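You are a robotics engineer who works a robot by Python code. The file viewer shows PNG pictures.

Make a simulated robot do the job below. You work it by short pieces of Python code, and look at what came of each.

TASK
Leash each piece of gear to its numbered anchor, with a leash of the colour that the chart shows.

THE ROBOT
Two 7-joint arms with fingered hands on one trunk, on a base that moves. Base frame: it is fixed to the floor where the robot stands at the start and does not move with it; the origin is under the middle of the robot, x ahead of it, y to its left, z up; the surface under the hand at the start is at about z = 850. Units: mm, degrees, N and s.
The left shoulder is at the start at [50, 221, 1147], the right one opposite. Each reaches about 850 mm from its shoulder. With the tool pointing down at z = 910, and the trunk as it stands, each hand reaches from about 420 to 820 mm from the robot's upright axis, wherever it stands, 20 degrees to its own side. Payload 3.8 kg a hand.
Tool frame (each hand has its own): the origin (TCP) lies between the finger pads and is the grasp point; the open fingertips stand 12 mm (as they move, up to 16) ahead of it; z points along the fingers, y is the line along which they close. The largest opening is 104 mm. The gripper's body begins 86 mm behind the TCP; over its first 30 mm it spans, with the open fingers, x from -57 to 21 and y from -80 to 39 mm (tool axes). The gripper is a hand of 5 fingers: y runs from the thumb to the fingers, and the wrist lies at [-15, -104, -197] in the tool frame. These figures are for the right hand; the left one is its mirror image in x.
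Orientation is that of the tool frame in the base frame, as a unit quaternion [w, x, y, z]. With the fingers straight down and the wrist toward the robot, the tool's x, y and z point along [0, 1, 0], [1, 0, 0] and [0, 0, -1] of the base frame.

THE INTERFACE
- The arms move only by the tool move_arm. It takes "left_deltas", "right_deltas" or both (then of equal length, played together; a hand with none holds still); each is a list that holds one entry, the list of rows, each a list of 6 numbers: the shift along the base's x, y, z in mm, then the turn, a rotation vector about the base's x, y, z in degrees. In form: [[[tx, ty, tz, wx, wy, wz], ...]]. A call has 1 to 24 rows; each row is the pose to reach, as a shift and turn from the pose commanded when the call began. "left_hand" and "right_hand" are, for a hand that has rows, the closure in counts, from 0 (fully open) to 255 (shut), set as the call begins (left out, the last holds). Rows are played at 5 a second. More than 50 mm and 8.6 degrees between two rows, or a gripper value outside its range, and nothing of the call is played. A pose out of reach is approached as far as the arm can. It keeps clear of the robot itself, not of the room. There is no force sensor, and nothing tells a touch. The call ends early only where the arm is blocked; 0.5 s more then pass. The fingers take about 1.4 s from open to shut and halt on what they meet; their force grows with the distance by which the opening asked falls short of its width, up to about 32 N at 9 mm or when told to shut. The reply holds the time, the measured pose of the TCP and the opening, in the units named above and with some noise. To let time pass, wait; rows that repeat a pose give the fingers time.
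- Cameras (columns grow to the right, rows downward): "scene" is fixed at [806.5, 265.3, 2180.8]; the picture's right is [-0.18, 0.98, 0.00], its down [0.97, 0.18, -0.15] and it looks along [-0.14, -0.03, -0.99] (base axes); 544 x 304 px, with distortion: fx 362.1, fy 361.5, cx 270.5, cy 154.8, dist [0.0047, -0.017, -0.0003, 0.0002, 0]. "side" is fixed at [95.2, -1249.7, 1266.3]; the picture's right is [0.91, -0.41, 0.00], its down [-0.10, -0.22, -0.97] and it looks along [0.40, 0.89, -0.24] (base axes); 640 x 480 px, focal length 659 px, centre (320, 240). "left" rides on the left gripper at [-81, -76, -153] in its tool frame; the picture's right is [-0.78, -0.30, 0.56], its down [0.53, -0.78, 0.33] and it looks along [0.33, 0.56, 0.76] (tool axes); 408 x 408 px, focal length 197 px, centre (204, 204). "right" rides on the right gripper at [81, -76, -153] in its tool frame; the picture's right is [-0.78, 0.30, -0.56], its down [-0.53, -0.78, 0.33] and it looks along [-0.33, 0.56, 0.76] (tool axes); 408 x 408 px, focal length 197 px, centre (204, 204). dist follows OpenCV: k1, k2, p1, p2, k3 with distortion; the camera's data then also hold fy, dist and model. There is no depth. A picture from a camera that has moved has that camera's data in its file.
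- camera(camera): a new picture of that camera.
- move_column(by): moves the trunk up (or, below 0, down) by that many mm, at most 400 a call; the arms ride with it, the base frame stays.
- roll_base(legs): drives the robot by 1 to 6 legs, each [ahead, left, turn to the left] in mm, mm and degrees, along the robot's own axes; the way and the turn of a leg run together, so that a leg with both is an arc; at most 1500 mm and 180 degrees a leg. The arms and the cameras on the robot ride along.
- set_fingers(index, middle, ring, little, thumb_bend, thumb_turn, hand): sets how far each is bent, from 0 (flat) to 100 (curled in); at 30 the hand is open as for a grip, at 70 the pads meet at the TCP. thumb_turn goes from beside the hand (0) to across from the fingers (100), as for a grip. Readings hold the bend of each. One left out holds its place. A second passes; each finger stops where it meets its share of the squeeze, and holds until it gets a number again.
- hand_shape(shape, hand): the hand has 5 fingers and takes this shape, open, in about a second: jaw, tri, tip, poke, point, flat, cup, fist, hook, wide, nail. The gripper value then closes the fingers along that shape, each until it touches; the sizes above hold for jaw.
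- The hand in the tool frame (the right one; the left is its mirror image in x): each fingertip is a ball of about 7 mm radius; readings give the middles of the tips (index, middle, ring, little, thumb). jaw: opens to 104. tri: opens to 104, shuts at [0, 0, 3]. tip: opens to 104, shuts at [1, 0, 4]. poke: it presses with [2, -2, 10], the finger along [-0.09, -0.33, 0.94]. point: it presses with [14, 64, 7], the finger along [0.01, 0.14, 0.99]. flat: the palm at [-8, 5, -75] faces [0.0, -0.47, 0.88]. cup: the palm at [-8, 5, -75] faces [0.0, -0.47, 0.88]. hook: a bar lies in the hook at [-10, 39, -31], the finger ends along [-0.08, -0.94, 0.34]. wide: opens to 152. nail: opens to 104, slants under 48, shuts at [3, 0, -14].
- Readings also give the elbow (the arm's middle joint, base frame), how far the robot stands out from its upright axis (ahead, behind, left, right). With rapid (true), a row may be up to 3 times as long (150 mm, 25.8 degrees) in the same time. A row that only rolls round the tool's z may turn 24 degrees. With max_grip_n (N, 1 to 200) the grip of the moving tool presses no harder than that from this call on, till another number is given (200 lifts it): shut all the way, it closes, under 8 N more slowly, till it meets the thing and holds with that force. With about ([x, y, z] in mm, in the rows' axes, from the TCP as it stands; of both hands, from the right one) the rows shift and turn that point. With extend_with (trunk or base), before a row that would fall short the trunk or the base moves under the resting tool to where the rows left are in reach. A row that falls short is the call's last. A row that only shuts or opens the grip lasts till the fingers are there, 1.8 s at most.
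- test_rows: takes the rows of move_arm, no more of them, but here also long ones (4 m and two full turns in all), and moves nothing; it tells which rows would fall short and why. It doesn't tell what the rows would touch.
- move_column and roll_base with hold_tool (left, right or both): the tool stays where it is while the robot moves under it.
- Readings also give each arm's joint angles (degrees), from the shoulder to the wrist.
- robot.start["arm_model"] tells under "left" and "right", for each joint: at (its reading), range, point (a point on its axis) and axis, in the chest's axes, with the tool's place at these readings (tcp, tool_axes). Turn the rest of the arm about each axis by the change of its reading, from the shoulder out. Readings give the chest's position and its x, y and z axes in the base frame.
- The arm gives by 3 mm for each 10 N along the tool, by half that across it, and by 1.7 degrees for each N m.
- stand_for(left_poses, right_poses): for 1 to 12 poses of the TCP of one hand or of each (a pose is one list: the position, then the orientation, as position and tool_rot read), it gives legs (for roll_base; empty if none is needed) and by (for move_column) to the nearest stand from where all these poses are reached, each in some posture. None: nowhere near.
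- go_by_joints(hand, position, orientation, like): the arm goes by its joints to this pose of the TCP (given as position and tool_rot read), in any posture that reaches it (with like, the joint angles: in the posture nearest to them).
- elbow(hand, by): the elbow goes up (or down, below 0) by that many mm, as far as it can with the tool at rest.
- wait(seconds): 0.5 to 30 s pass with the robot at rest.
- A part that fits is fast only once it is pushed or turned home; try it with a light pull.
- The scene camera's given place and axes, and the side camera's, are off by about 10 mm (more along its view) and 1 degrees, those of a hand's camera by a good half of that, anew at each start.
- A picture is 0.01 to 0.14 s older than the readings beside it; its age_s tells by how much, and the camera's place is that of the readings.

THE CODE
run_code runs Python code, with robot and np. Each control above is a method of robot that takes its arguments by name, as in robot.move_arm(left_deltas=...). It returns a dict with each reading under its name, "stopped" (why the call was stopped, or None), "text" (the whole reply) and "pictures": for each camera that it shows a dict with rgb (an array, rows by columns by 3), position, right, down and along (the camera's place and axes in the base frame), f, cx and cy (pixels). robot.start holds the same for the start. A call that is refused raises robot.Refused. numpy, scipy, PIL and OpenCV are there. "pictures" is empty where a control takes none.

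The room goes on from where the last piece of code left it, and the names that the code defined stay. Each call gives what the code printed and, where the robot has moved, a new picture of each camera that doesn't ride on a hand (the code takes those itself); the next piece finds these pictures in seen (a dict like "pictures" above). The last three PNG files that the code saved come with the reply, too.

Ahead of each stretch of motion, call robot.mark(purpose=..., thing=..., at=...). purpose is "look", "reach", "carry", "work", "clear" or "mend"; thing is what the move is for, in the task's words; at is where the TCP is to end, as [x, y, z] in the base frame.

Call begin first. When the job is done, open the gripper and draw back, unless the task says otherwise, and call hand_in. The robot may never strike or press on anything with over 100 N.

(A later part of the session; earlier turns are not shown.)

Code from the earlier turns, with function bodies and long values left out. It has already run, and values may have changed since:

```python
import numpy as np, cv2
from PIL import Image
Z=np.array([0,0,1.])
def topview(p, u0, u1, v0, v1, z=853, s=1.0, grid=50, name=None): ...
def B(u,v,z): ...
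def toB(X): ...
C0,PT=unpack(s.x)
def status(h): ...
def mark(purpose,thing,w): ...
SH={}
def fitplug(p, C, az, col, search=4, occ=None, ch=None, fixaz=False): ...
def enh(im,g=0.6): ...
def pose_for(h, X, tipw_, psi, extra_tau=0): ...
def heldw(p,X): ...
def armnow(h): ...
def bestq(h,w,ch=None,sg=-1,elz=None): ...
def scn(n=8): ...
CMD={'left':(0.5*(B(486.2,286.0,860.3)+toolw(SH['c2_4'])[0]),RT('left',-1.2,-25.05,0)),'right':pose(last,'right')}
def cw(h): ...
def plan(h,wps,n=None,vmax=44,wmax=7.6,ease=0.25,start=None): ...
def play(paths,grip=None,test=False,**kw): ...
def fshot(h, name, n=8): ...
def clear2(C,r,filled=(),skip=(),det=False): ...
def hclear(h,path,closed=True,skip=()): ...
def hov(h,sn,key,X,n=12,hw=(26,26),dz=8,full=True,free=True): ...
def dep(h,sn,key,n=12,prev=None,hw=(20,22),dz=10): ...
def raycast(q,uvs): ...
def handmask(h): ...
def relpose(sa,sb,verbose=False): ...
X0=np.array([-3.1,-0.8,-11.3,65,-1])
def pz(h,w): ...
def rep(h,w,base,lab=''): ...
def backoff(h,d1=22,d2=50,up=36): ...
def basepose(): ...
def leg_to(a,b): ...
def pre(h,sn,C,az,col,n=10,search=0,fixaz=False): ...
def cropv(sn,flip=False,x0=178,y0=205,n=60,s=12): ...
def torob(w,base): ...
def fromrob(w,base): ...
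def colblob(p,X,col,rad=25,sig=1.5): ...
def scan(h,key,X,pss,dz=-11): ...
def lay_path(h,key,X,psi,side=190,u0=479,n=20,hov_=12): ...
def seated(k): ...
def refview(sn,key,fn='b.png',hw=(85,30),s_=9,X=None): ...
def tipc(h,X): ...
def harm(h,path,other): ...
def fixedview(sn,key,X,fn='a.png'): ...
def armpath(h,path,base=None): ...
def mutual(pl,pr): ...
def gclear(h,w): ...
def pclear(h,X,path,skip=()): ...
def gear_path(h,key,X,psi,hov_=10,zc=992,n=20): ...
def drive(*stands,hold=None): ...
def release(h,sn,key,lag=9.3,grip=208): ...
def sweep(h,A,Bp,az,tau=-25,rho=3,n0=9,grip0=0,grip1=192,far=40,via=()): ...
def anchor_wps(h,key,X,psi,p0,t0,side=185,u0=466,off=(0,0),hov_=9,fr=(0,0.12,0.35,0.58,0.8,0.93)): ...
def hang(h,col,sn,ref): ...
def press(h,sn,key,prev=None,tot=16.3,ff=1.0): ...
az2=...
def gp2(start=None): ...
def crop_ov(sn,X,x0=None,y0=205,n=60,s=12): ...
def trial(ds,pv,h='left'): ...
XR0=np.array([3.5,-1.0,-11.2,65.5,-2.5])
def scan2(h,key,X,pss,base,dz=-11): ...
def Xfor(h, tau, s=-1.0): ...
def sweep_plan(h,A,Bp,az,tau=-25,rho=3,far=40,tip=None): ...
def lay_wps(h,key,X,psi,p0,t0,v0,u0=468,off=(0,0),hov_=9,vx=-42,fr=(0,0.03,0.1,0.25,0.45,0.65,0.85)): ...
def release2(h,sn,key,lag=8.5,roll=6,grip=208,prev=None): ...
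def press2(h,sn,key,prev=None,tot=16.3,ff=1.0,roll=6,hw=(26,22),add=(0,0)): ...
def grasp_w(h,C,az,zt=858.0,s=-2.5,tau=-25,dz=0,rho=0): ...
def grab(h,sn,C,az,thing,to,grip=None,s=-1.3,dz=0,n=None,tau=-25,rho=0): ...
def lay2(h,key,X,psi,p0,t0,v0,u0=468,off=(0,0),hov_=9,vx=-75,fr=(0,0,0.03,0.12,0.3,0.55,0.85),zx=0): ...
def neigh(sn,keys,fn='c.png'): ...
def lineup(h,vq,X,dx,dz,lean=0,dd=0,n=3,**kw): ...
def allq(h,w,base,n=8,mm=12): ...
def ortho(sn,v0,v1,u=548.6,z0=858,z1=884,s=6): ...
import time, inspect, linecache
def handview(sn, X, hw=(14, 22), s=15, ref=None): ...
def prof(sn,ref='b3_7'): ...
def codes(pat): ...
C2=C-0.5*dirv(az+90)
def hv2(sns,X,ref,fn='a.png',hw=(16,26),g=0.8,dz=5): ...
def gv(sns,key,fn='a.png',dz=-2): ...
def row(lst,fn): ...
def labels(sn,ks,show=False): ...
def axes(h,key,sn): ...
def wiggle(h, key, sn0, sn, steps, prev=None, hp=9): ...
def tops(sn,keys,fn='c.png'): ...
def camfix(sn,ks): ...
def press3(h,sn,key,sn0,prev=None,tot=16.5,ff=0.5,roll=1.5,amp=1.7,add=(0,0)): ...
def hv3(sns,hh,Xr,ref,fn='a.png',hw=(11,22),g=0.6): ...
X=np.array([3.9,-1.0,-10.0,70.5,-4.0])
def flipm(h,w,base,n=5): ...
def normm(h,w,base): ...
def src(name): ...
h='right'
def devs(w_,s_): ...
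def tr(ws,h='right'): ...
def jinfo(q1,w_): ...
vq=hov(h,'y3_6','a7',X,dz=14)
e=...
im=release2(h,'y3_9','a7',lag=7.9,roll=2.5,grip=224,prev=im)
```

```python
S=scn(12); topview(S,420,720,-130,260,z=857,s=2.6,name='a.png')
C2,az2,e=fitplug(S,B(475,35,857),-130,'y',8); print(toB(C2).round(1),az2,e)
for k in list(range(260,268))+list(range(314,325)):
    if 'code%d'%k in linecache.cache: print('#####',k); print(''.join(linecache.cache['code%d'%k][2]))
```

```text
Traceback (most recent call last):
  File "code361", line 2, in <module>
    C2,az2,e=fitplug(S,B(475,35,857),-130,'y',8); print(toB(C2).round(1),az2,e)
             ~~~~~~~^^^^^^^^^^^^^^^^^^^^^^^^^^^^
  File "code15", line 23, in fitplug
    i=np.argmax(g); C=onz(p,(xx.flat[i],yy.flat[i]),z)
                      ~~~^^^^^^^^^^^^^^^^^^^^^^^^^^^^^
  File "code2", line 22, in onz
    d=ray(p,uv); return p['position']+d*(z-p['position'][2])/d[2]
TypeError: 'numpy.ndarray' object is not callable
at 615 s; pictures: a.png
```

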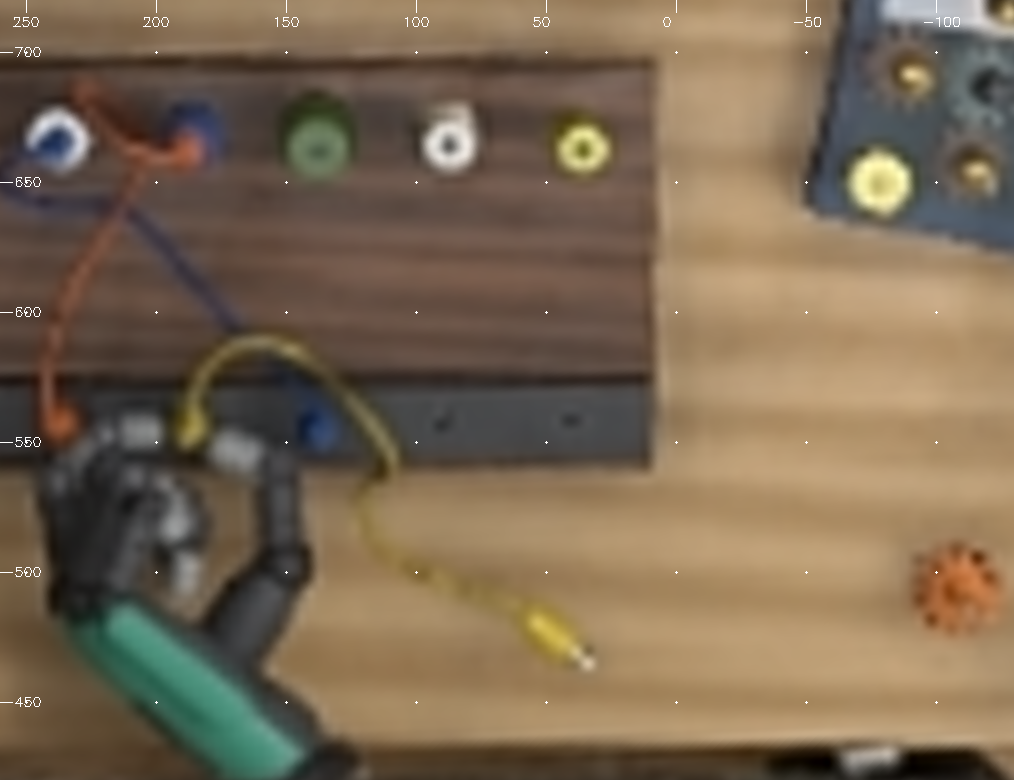

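```python
import ast
def restore():
    lastdef={}
    for k in range(1,500):
        if 'code%d'%k in linecache.cache:
            s_=''.join(linecache.cache['code%d'%k][2])
            try: t_=ast.parse(s_)
            except Exception: continue
            for nd in t_.body:
                if isinstance(nd,ast.FunctionDef): lastdef[nd.name]=(k,ast.get_source_segment(s_,nd))
    return {n:v for n,v in lastdef.items() if not callable(globals().get(n))}
bad=restore(); print({n:v[0] for n,v in bad.items()})
exec(bad['ray'][1]); print(bad['ray'][1])
S=scn(12); C2,az2,e=fitplug(S,B(476,46,857),-135,'y',4); print(toB(C2).round(1),az2,e)
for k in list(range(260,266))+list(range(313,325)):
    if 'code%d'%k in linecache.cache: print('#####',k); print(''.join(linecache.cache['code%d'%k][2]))
```

```text
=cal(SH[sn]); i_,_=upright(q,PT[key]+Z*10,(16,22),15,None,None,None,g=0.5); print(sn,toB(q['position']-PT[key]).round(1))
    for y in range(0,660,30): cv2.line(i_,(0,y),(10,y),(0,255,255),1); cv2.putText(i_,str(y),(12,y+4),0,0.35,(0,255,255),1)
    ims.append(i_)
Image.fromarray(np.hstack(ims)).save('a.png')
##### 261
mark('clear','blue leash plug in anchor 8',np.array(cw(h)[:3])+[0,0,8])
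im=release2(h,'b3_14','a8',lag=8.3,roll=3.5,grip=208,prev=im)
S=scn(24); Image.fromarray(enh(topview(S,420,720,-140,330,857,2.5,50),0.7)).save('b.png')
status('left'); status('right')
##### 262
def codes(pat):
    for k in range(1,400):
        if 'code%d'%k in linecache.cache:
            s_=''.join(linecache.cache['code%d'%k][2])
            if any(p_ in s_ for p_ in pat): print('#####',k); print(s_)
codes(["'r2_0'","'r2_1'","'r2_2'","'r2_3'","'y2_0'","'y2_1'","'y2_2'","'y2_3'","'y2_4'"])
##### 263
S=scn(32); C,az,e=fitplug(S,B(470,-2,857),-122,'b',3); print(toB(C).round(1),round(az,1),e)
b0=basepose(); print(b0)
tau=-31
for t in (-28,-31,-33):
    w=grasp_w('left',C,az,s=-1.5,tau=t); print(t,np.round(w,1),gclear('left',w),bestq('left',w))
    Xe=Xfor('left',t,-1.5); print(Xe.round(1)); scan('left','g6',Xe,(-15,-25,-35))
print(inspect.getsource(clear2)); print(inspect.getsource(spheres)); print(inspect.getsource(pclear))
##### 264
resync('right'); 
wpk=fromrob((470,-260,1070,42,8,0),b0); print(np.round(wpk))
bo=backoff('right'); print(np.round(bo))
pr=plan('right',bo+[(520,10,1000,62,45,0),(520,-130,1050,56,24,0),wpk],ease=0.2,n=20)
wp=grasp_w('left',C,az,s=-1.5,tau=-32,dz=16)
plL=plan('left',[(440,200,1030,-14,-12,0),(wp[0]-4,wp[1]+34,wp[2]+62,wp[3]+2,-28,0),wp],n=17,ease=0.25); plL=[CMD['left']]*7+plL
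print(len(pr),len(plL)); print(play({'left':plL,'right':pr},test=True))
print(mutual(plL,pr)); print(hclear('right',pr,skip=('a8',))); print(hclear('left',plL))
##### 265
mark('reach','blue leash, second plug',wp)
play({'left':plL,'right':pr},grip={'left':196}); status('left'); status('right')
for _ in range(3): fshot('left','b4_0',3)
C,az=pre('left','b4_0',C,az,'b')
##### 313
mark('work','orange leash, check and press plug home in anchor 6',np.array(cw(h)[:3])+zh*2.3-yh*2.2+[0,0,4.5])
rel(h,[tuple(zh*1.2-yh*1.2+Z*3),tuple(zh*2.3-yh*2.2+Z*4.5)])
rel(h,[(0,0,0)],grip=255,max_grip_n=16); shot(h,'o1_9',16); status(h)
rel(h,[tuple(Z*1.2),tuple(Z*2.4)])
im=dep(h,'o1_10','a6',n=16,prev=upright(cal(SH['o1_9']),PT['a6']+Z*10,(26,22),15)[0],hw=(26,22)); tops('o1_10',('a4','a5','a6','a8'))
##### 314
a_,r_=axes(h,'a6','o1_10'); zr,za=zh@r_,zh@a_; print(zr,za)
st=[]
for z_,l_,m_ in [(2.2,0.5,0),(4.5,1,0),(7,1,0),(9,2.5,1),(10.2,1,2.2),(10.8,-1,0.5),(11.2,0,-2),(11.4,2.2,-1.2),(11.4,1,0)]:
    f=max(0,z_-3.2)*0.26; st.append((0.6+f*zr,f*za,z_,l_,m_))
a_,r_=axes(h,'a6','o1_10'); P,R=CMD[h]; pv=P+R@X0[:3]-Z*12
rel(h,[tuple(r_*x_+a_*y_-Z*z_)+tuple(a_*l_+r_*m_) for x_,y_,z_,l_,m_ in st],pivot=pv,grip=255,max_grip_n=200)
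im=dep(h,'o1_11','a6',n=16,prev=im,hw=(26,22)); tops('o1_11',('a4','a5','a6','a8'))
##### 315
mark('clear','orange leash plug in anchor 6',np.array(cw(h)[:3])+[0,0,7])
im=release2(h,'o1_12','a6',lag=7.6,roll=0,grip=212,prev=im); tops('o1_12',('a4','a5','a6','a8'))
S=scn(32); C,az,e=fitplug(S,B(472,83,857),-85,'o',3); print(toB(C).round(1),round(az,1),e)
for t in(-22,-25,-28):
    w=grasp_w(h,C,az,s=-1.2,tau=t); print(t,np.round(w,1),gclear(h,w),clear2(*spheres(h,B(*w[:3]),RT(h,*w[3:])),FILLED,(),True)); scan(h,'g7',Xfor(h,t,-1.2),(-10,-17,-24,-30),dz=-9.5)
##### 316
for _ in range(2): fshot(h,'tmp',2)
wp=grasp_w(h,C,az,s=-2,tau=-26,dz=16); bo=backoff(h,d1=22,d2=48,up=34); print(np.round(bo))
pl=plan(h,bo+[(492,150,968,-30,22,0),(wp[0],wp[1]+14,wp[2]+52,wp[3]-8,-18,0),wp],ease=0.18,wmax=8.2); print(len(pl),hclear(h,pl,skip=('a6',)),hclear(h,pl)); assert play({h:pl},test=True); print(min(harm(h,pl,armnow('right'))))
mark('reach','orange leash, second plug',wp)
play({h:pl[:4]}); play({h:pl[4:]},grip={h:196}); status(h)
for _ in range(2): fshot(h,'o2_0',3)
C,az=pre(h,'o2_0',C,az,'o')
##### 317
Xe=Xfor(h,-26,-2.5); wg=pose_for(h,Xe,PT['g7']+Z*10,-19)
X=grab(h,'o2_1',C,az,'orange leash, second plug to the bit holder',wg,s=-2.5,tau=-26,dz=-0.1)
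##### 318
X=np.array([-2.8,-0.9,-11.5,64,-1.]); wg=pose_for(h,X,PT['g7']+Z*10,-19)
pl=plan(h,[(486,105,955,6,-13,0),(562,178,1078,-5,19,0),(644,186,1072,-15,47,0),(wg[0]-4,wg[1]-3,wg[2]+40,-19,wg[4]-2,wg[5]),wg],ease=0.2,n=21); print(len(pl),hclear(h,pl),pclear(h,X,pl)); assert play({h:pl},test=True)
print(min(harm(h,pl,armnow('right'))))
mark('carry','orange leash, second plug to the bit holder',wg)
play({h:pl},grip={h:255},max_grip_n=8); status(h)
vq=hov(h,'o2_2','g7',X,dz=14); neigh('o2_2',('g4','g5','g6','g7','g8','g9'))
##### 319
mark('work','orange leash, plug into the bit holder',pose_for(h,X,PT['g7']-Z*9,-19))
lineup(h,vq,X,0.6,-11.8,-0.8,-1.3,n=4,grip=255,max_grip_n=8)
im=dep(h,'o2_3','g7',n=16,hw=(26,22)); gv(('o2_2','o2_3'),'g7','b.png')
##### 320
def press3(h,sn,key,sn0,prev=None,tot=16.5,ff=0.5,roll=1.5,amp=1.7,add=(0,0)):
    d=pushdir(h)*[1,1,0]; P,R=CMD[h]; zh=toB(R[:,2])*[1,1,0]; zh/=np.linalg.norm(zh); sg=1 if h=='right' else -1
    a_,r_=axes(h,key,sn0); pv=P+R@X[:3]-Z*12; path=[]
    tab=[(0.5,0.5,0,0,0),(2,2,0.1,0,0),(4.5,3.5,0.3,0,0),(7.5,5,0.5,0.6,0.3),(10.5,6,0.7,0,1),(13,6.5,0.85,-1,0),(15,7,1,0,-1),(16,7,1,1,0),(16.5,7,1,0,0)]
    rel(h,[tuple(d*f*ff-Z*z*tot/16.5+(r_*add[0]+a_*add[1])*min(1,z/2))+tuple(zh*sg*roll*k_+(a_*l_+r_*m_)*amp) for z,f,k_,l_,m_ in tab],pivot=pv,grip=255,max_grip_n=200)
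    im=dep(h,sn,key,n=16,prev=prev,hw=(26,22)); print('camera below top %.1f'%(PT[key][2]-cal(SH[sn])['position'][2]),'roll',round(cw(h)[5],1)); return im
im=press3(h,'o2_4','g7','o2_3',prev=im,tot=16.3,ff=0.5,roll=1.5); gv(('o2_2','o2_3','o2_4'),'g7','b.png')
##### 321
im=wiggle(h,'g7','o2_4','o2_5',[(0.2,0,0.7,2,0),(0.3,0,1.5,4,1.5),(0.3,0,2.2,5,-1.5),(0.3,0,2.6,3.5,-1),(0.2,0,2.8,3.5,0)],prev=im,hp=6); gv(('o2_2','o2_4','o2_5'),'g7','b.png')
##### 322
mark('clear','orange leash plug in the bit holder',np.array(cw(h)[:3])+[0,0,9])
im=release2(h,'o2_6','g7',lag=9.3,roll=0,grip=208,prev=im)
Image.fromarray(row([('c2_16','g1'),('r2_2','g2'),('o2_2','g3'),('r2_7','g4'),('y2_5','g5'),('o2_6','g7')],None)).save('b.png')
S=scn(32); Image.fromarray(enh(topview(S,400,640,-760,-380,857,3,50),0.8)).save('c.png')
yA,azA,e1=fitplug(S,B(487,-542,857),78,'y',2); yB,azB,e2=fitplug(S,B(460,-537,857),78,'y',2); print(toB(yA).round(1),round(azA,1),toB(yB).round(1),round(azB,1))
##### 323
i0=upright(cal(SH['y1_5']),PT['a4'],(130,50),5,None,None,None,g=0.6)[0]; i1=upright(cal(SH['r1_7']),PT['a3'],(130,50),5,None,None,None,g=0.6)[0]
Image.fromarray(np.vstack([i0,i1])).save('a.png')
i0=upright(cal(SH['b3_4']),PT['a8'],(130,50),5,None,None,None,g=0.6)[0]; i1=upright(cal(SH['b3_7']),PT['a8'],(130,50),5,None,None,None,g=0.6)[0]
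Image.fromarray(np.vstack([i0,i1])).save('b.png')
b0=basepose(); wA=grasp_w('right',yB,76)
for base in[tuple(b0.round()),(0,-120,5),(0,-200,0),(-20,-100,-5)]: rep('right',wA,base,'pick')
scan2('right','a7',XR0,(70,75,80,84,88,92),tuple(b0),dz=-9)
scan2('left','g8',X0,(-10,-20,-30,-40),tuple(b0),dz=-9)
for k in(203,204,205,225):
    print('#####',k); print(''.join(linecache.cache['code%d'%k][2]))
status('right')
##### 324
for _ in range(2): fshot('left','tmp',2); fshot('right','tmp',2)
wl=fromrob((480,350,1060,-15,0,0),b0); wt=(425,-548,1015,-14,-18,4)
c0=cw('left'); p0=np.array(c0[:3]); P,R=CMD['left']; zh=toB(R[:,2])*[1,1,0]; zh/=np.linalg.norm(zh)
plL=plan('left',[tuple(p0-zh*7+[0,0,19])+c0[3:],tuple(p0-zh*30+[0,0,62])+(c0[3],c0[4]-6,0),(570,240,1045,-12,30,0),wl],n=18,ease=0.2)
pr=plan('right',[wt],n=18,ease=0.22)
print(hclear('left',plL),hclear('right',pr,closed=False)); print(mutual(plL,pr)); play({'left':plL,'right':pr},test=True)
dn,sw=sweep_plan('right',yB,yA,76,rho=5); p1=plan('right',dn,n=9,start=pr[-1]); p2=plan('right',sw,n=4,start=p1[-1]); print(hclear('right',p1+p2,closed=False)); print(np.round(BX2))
at 615 s; pictures: none, as the robot has not moved
```

```python
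print({n:v[0] for n,v in restore().items()}); C,az=C2,az2; print(toB(C).round(1),round(az,1),e)
b0=basepose(); print(b0.round(1))
for t in (-24,-26,-28):
    w=grasp_w('left',C,az,s=-2.5,tau=t); b=bestq('left',w); print(t,np.round(w,1),gclear('left',w),None if b is None else (b[0].round(),round(b[1])))
scan2('left','g8',Xfor('left',-26,-2.5),(-10,-20,-30,-40,-50),tuple(b0),dz=-9.5)
# next: green leash pick by the right hand
gA,azA,e1=fitplug(S,B(906,-291,857),109,'g',2); gB,azB,e2=fitplug(S,B(879,-301,857),109,'g',2); print(toB(gA).round(1),round(azA,1),toB(gB).round(1),round(azB,1))
Image.fromarray(enh(topview(S,700,990,-620,-150,857,2.6,50),0.8)).save('a.png')
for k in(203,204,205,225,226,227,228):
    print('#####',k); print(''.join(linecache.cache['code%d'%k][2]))
```

```text
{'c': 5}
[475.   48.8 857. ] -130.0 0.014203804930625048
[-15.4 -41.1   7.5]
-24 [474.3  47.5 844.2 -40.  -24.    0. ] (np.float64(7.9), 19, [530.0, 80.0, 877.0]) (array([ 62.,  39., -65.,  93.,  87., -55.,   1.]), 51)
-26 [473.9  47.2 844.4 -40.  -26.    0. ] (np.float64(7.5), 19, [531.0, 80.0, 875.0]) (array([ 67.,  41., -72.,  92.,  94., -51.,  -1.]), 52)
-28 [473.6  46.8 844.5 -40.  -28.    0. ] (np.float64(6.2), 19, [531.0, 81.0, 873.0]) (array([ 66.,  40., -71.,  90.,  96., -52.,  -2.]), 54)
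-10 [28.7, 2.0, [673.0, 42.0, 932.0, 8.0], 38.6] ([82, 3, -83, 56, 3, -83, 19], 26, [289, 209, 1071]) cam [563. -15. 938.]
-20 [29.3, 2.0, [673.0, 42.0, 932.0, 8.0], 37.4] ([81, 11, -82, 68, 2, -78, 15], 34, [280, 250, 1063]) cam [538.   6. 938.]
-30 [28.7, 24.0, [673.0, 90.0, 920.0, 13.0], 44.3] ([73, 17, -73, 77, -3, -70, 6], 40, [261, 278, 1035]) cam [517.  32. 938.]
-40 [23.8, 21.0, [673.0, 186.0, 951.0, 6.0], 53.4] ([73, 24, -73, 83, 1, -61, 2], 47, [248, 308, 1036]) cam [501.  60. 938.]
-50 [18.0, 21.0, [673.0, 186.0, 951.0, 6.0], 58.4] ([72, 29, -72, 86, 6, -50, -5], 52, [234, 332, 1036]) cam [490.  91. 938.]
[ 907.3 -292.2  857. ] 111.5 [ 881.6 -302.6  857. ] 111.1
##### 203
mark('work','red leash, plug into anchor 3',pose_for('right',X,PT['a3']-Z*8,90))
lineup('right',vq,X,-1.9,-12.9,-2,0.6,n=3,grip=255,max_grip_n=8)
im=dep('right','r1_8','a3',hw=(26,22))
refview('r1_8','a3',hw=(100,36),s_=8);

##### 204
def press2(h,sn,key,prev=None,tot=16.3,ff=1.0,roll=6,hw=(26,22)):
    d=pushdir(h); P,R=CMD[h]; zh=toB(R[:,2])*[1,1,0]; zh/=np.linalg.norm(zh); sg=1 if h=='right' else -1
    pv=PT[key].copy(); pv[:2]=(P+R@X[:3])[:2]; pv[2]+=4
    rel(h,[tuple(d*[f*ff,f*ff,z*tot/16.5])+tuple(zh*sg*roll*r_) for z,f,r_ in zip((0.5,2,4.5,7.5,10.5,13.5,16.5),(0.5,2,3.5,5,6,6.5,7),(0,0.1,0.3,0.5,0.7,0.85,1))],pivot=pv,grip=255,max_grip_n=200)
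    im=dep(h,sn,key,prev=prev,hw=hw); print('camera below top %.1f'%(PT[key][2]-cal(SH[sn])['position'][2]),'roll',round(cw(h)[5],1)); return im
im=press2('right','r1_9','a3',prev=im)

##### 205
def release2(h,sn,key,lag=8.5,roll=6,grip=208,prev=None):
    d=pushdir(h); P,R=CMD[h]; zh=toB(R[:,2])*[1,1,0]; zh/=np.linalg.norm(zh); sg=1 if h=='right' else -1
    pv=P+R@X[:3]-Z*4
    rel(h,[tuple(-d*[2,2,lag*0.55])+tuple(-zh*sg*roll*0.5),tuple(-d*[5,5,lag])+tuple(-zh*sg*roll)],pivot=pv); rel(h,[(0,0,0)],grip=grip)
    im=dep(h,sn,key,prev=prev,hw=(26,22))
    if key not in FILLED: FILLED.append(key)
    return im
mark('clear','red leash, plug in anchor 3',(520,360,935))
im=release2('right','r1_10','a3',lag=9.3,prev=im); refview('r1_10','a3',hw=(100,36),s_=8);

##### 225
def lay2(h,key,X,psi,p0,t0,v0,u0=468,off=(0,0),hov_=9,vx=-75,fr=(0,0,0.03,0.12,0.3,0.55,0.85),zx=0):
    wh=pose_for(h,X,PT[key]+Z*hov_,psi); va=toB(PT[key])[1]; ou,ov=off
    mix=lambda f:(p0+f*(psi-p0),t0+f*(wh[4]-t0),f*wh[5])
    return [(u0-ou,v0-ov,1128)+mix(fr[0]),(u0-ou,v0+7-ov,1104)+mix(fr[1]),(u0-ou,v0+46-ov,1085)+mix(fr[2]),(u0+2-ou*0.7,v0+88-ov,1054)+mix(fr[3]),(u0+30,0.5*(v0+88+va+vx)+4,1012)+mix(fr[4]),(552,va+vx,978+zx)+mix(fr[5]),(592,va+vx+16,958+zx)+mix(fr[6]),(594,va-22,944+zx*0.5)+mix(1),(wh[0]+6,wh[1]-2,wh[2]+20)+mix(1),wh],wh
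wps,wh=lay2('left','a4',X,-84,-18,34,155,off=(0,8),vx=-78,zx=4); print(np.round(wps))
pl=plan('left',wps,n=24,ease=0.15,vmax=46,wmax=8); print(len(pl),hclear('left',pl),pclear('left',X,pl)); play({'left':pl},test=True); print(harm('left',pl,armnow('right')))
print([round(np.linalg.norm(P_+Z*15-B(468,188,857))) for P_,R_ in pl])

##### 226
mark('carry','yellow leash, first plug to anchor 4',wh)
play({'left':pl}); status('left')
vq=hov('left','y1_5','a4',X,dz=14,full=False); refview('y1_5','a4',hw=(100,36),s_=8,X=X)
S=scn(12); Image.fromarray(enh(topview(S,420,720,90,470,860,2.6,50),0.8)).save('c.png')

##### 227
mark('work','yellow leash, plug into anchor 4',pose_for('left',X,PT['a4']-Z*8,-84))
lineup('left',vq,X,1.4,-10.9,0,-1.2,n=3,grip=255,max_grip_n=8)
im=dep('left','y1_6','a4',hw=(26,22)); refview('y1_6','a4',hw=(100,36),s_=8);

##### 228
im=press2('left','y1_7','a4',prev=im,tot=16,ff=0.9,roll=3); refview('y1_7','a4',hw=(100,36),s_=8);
at 615 s; pictures: a.png
```

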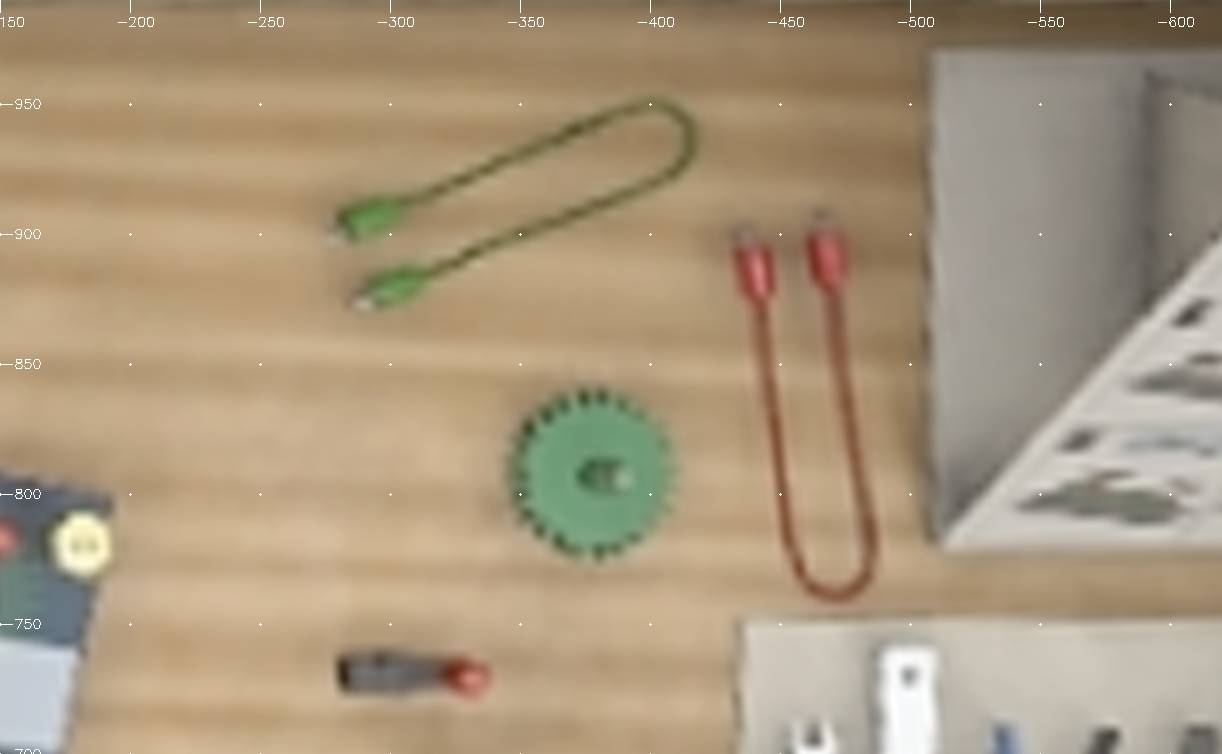

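```python
for _ in range(2): fshot('left','tmp',2); fshot('right','tmp',2)
wpk=fromrob((490,-260,1070,42,8,0),b0); print(np.round(wpk))
bo=backoff('right',d1=22,d2=50,up=36); print(np.round(bo))
pr=plan('right',bo+[(515,60,1005,62,45,0),(525,-90,1050,56,24,0),wpk],ease=0.2,n=21)
wp=grasp_w('left',C,az,s=-2,tau=-25,dz=16)
plL=plan('left',[(440,220,1030,-18,-10,0),(wp[0]-6,wp[1]+30,wp[2]+62,wp[3]+3,-22,0),wp],n=16,ease=0.25); plL=[CMD['left']]*8+plL
print(len(pr),len(plL)); print(play({'left':plL,'right':pr},test=True))
print(mutual(plL,pr)); print(hclear('right',pr,skip=('a7',))); print(hclear('right',pr)); print(hclear('left',plL))
```

```text
tmp read-cmd [-0.2 -1.5  0.4]
tmp read-cmd [-1.  -0.1 -0.2]
tmp read-cmd [-0.2 -1.1  0.3]
tmp read-cmd [-0.7 -0.1 -0.1]
[ 504. -235. 1070.   50.    8.    0.]
[[552. 190. 898.  80.  71.  -2.]
 [526. 194. 939.  80.  67.   0.]]
21 24
24 rows: every row is in reach
True
[184, 178, 164, 144, 135, 147, 165, 180, 195, 212, 226, 230, 231, 236, 240, 245, 253, 263, 269, 270, 271, 274, 277, 277]
[ -2.   3.  21.  41.  63.  76.  79.  89. 101. 122. 146. 154. 153. 158. 163. 169. 175. 178. 179. 179. 180.]
[ -2.   3.  19.  40.  58.  70.  79.  89. 101. 122. 146. 154. 153. 158. 163. 169. 175. 178. 179. 179. 180.]
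[196. 196. 196. 196. 196. 196. 196. 196. 195. 194. 190. 183. 174. 162. 150. 136. 117.  98.  71.  51.  40.  20.  12.  11.]
at 615 s; pictures: scene, side
```

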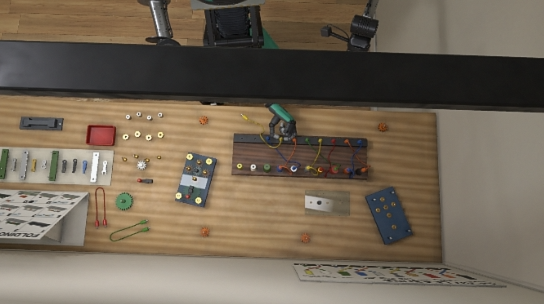

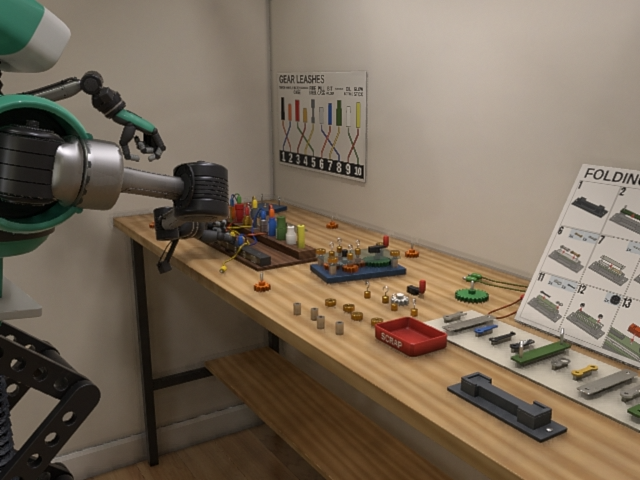

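```python
mark('reach','yellow leash, second plug',wp)
play({'left':plL,'right':pr},grip={'left':196}); status('left'); status('right')
h='left'
for _ in range(3): fshot(h,'y4_0',3)
C,az=pre(h,'y4_0',C,az,'y')
```

```text
left t 620.1 pos [472.9  47.4 859.3] psi,tau,roll [-39.8 -24.8   0. ] w 23.8 tips [-3.3, 18.9, -13.0] [-2.0, -20.4, -14.8] el [ 205.  394. 1095.] q [ 84.  44. -91.  94. 104. -42.   0.]
right t 620.1 pos [ 505.8 -235.8 1070.5] psi,tau,roll [49.4  8.2  0.2] w 13.4 tips [3.2, 13.6, -14.1] [1.7, -14.8, -15.5] el [ 198. -510. 1151.] q [ 91.  74. -62. 114.  91. -73.  -5.]
y4_0 read-cmd [-0.9  0.5 -0.6]
y4_0 read-cmd [-0.7  0.3 -0.4]
y4_0 read-cmd [-0.5  0.2 -0.3]
y4_0 read-cmd [-0.3  0.2 -0.2]
plug [476.   47.7 857. ] -130.4 rms 0.075 tips [489.2  37.1 873. ] [460.2  63.7 874.1]
at 620 s; pictures: scene, side, a.png
```

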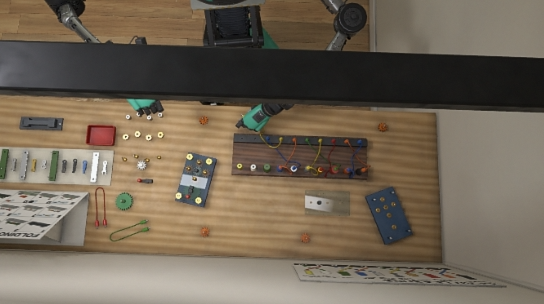

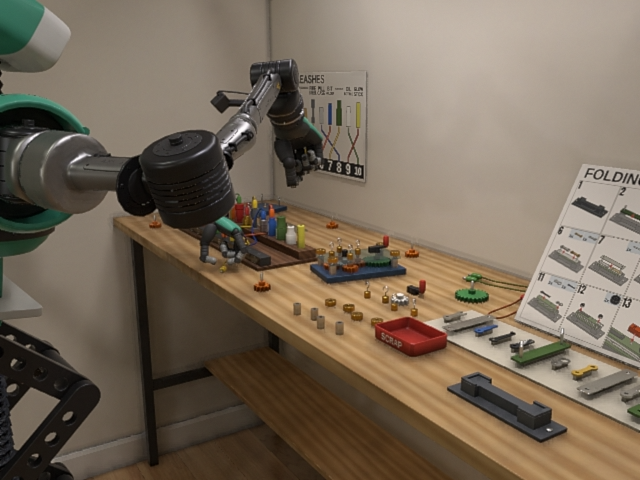

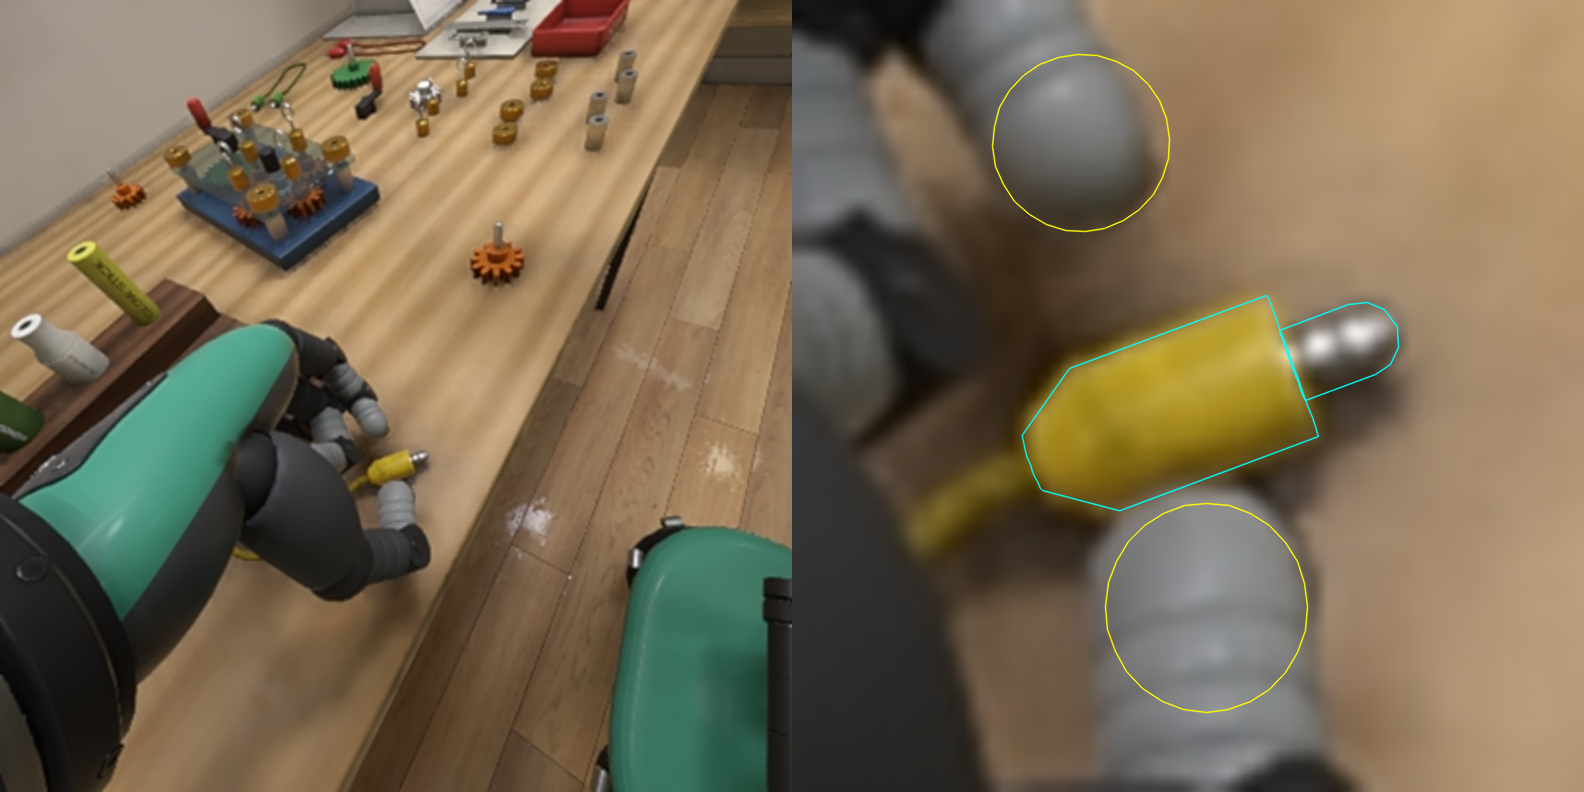

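```python
Xe=Xfor(h,-25,-2.5); wg=pose_for(h,Xe,PT['g8']+Z*10,-24)
X=grab(h,'y4_1',C,az,'yellow leash, second plug to the monocular',wg,s=-2.5,tau=-25,dz=-0.1)
Image.fromarray(hv3(['c2_5','o2_1','y4_1'],'left',X0,'c2_5')).save('c.png')
```

```text
left t 621.0 pos [474.8  45.4 844.8] psi,tau,roll [-40.4 -24.8   0. ] w 23.8 tips [-3.3, 18.9, -13.0] [-2.0, -20.4, -14.8] el [ 207.  387. 1085.] q [ 82.  42. -91.  92. 104. -42.  -2.]
left t 622.3 pos [475.2  45.6 844.9] psi,tau,roll [-40.3 -24.8   0. ] w 6.7 tips [-3.9, 9.5, -14.4] [-2.2, -13.3, -14.7] el [ 207.  387. 1085.] q [ 82.  42. -91.  92. 104. -42.  -2.]
left t 623.5 pos [476.3  47.  872.8] psi,tau,roll [-40.3 -24.8   0. ] w 6.2 tips [-3.9, 9.5, -14.4] [-3.4, -13.5, -15.0] el [ 206.  392. 1102.] q [ 85.  44. -90.  94. 105. -44.  -0.]
y4_1 read-cmd [0.8 0.9 0.3]
X [ -4.5  -0.8 -10.7  65.   -1. ]
at 624 s; pictures: scene, side, a.png, b.png, c.png
```

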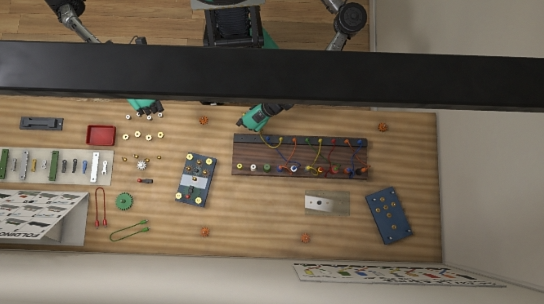

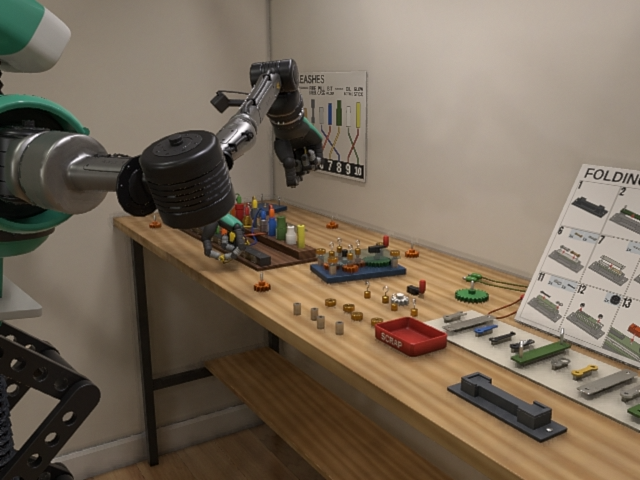

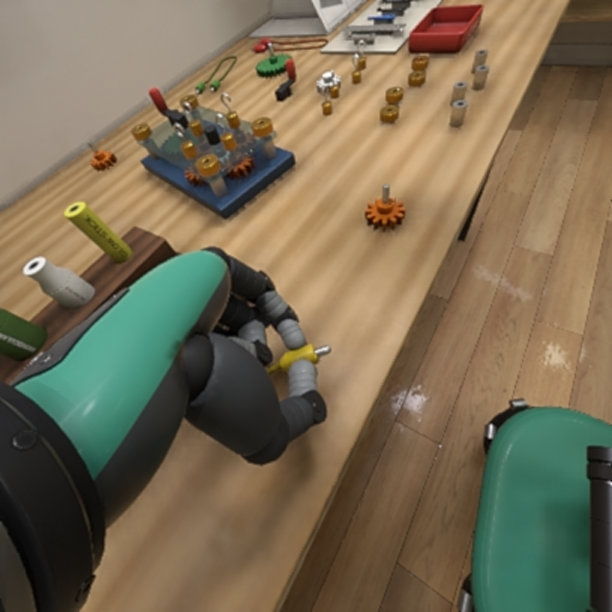

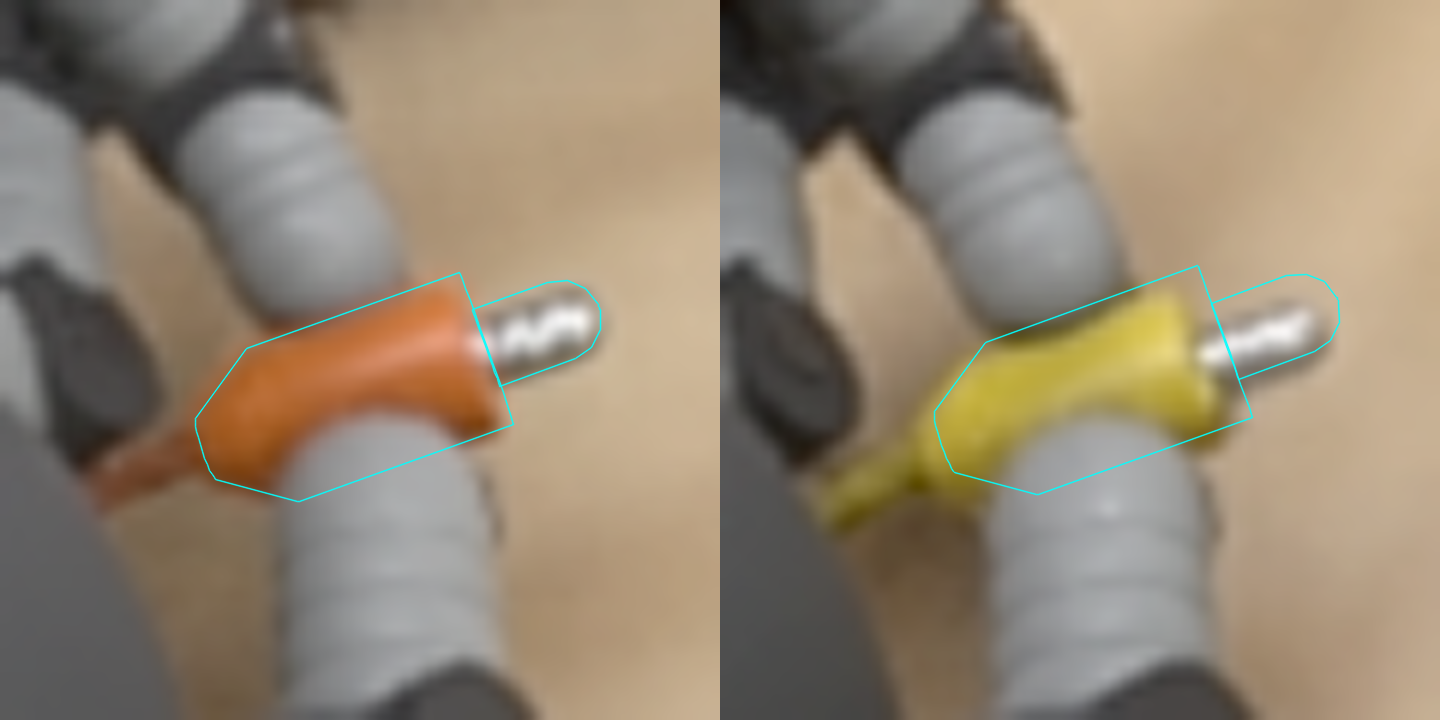

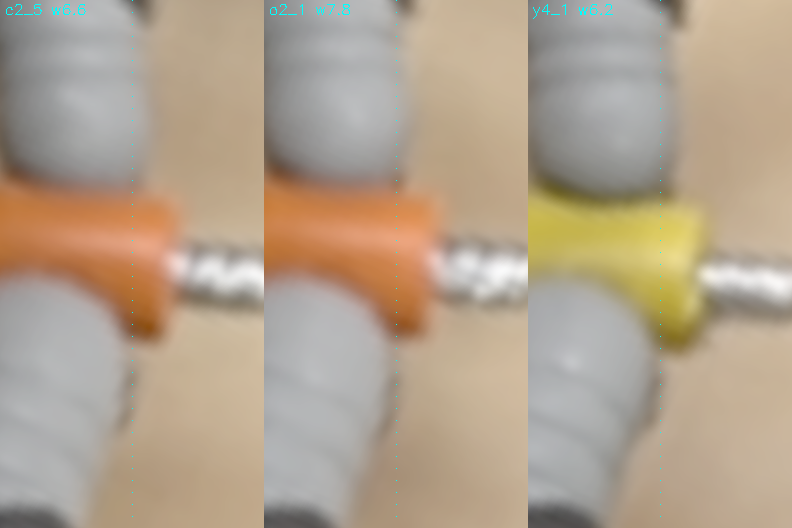

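```python
print(X0); X=np.array([-3.1,-1.4,-11.1,65,-1.]); wg=pose_for(h,X,PT['g8']+Z*10,-24)
pl=plan(h,[(488,66,955,-38,-13,0),(560,118,1072,-32,19,0),(642,136,1068,-26,47,0),(wg[0]-4,wg[1]-2,wg[2]+40,-24,wg[4]-2,wg[5]),wg],ease=0.2,n=21); print(len(pl),hclear(h,pl),pclear(h,X,pl)); assert play({h:pl},test=True)
print(min(harm(h,pl,armnow('right'))), max(np.linalg.norm(P_-PT['a7']-Z*24) for P_,R_ in pl))
mark('carry','yellow leash, second plug to the monocular',wg)
play({h:pl},grip={h:255},max_grip_n=8); status(h)
vq=hov(h,'y4_2','g8',X,dz=14); neigh('y4_2',('g5','g6','g7','g8','g9','g10'))
```

```text
[ -3.1  -0.8 -11.3  65.   -1. ]
21 [ 20.  29.  49.  64.  89. 118. 132. 147. 158. 162. 159. 150. 139. 130. 123. 106.  79.  51.  34.  24.  22.] [31, 41, 62, 91, 113, 128, 136, 146, 154, 155, 151, 149, 137, 125, 114, 96, 69, 43, 20, 11, 9]
21 rows: every row is in reach
171 188.7059486301051
left t 628.1 pos [680.5 149.5 962.6] psi,tau,roll [-23.7  65.1  -0.9] w 4.0 tips [-4.0, 8.8, -13.0] [-3.4, -13.5, -15.0] el [ 290.  249. 1172.] q [ 104.   10. -117.   71.   29.  -70.   33.]
y4_2 read-cmd [ 1.1  0.8 -0.4]
tip-hole [0.34 0.23 9.9 ] w 4.0 [-4.0, 8.8, -13.0] [-3.4, -13.5, -15.0]
view az [63, 58, 51, 41, 27, 9]
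at 628 s; pictures: scene, side, a.png, b.png, c.png
```

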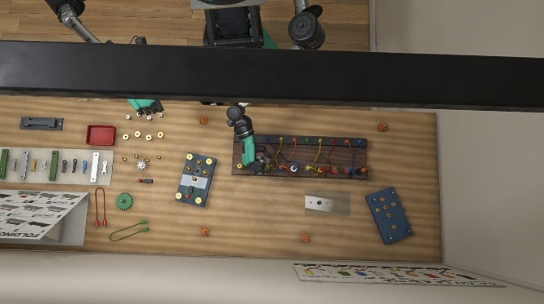

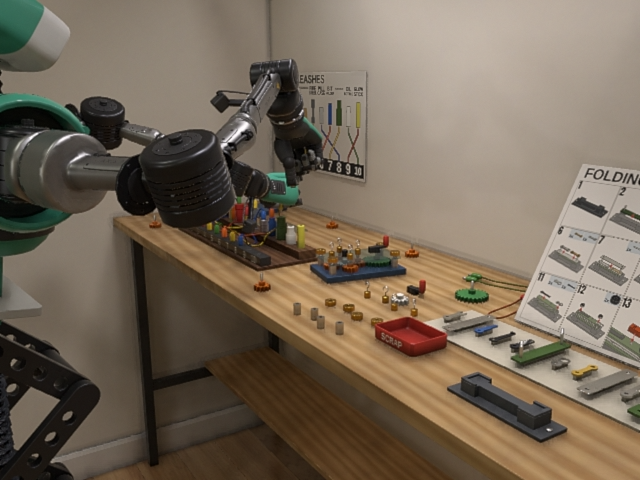

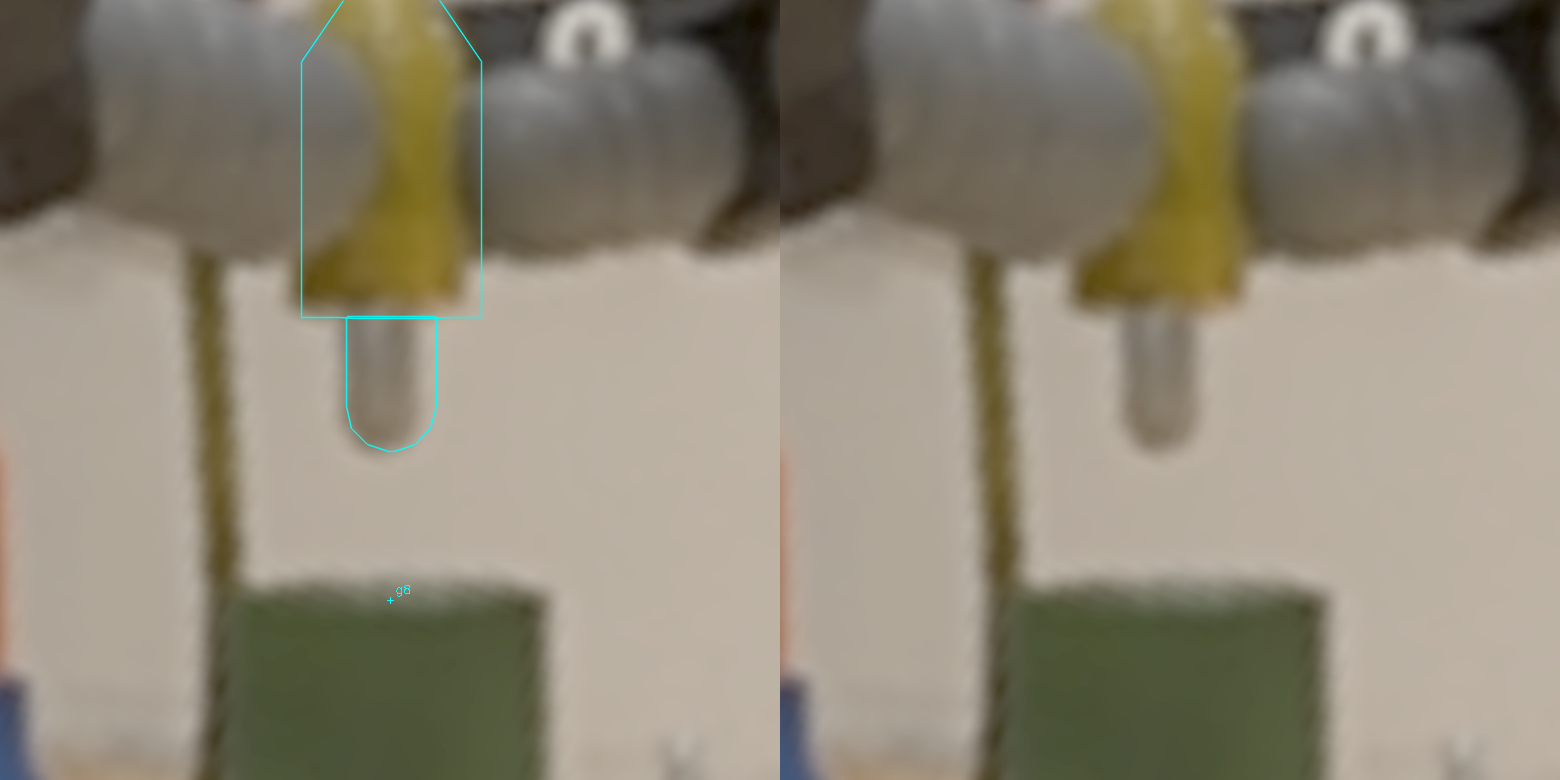

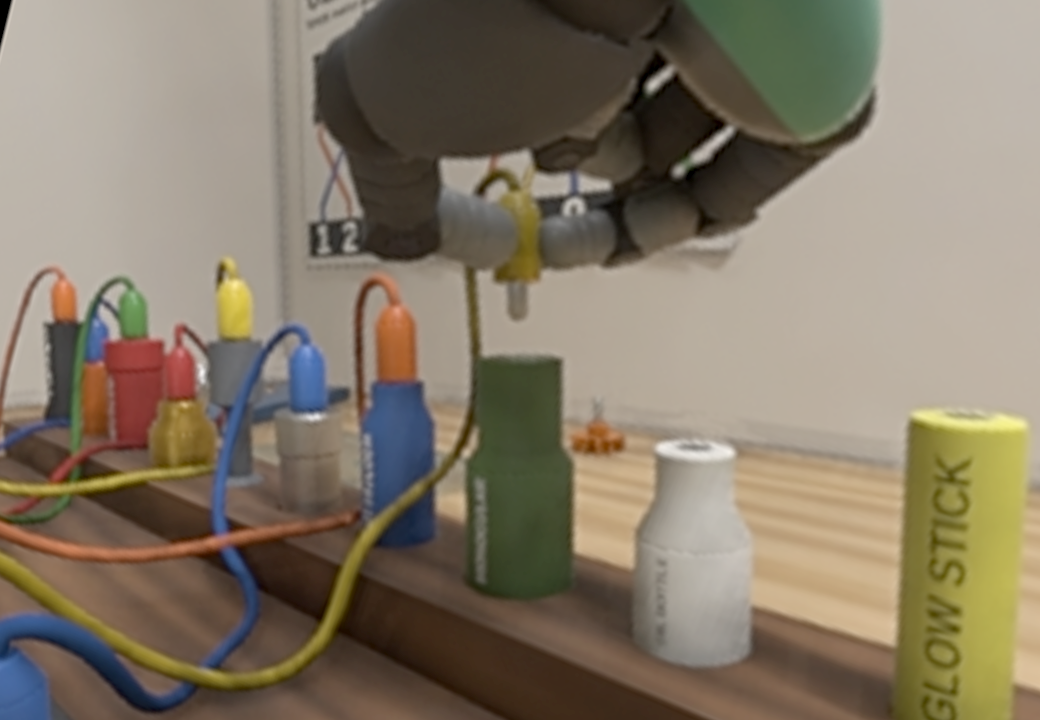

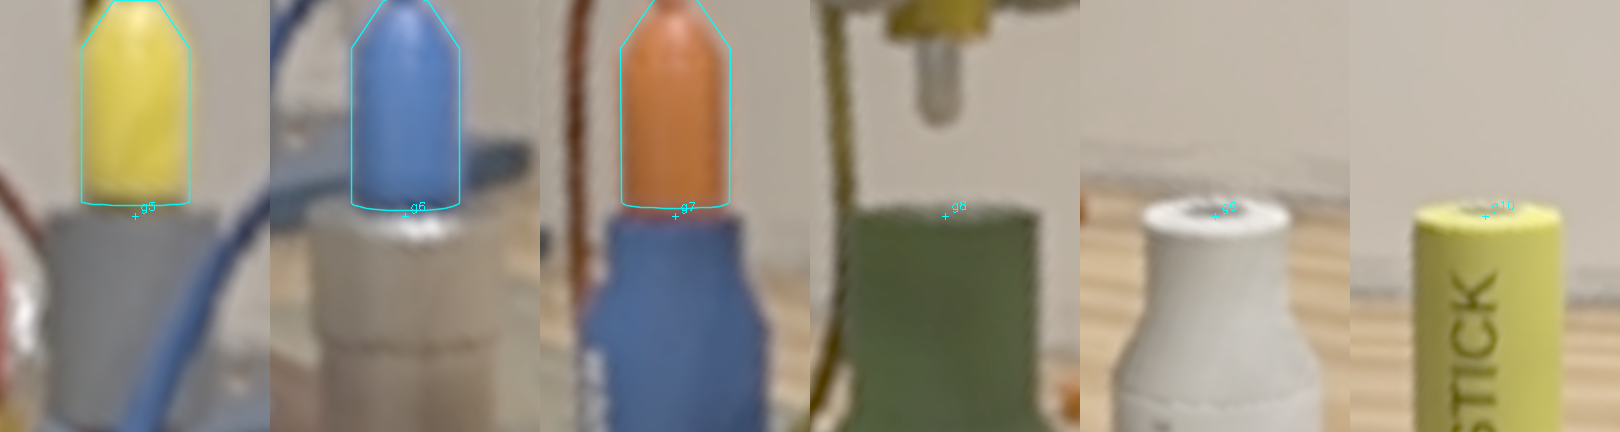

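```python
print([k for k in SH if k[:2] in('o2','b4','y2','r2','g2','y4')])
Image.fromarray(hv3(['r2_2','y2_2','b4_2','o2_2','y4_2'],'left',X0,'o2_2')).save('a.png')
for sn,key in(('o2_2','g7'),('y4_2','g8')):
    a_,r_=axes(h,key,sn); F,dd_=heldw(SH[sn],X0); e=toB(F+9*dd_-PT[key]); print(sn,e.round(2),'X0 depth %.2f right %.2f'%(e@a_,e@r_), SH[sn]['read']['left_fingertips'][0],SH[sn]['read']['left_fingertips'][4])
neigh('o2_2',('g4','g5','g6','g7','g8','g9'))
```

```text
['g2_0', 'g2_1_at', 'g2_1', 'g2_2', 'g2_3', 'g2_4', 'g2_5', 'g2_6', 'g2_7', 'g2_8', 'g2_9', 'g2_10', 'g2_11', 'g2_12', 'g2_13', 'r2_0', 'r2_1_at', 'r2_1', 'r2_2', 'r2_3', 'r2_4', 'r2_5', 'r2_6', 'r2_7', 'y2_0', 'y2_1_at', 'y2_1', 'y2_2', 'y2_3', 'y2_4', 'y2_5', 'b4_0', 'b4_1_at', 'b4_1', 'b4_2', 'b4_3', 'b4_4', 'b4_5', 'b4_6a', 'b4_6', 'b4_7', 'b4_8', 'b4_9', 'b4_10', 'b4_11', 'b4_12', 'b4_13', 'b4_14', 'b4_15', 'b4_16', 'b4_17', 'b4_18', 'b4_19', 'o2_0', 'o2_1_at', 'o2_1', 'o2_2', 'o2_3', 'o2_4', 'o2_5', 'o2_6', 'y4_0', 'y4_1_at', 'y4_1', 'y4_2']
o2_2 [ 0.46 -0.42  9.17] X0 depth 0.02 right 0.62 [-4.3, 8.7, -13.0] [-3.1, -13.1, -14.7]
y4_2 [ 0.82 -0.18  9.99] X0 depth 0.50 right 0.67 [-4.0, 8.8, -13.0] [-3.4, -13.5, -15.0]
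view az [65, 61, 55, 46, 33, 15]
at 628 s; pictures: a.png, c.png
```

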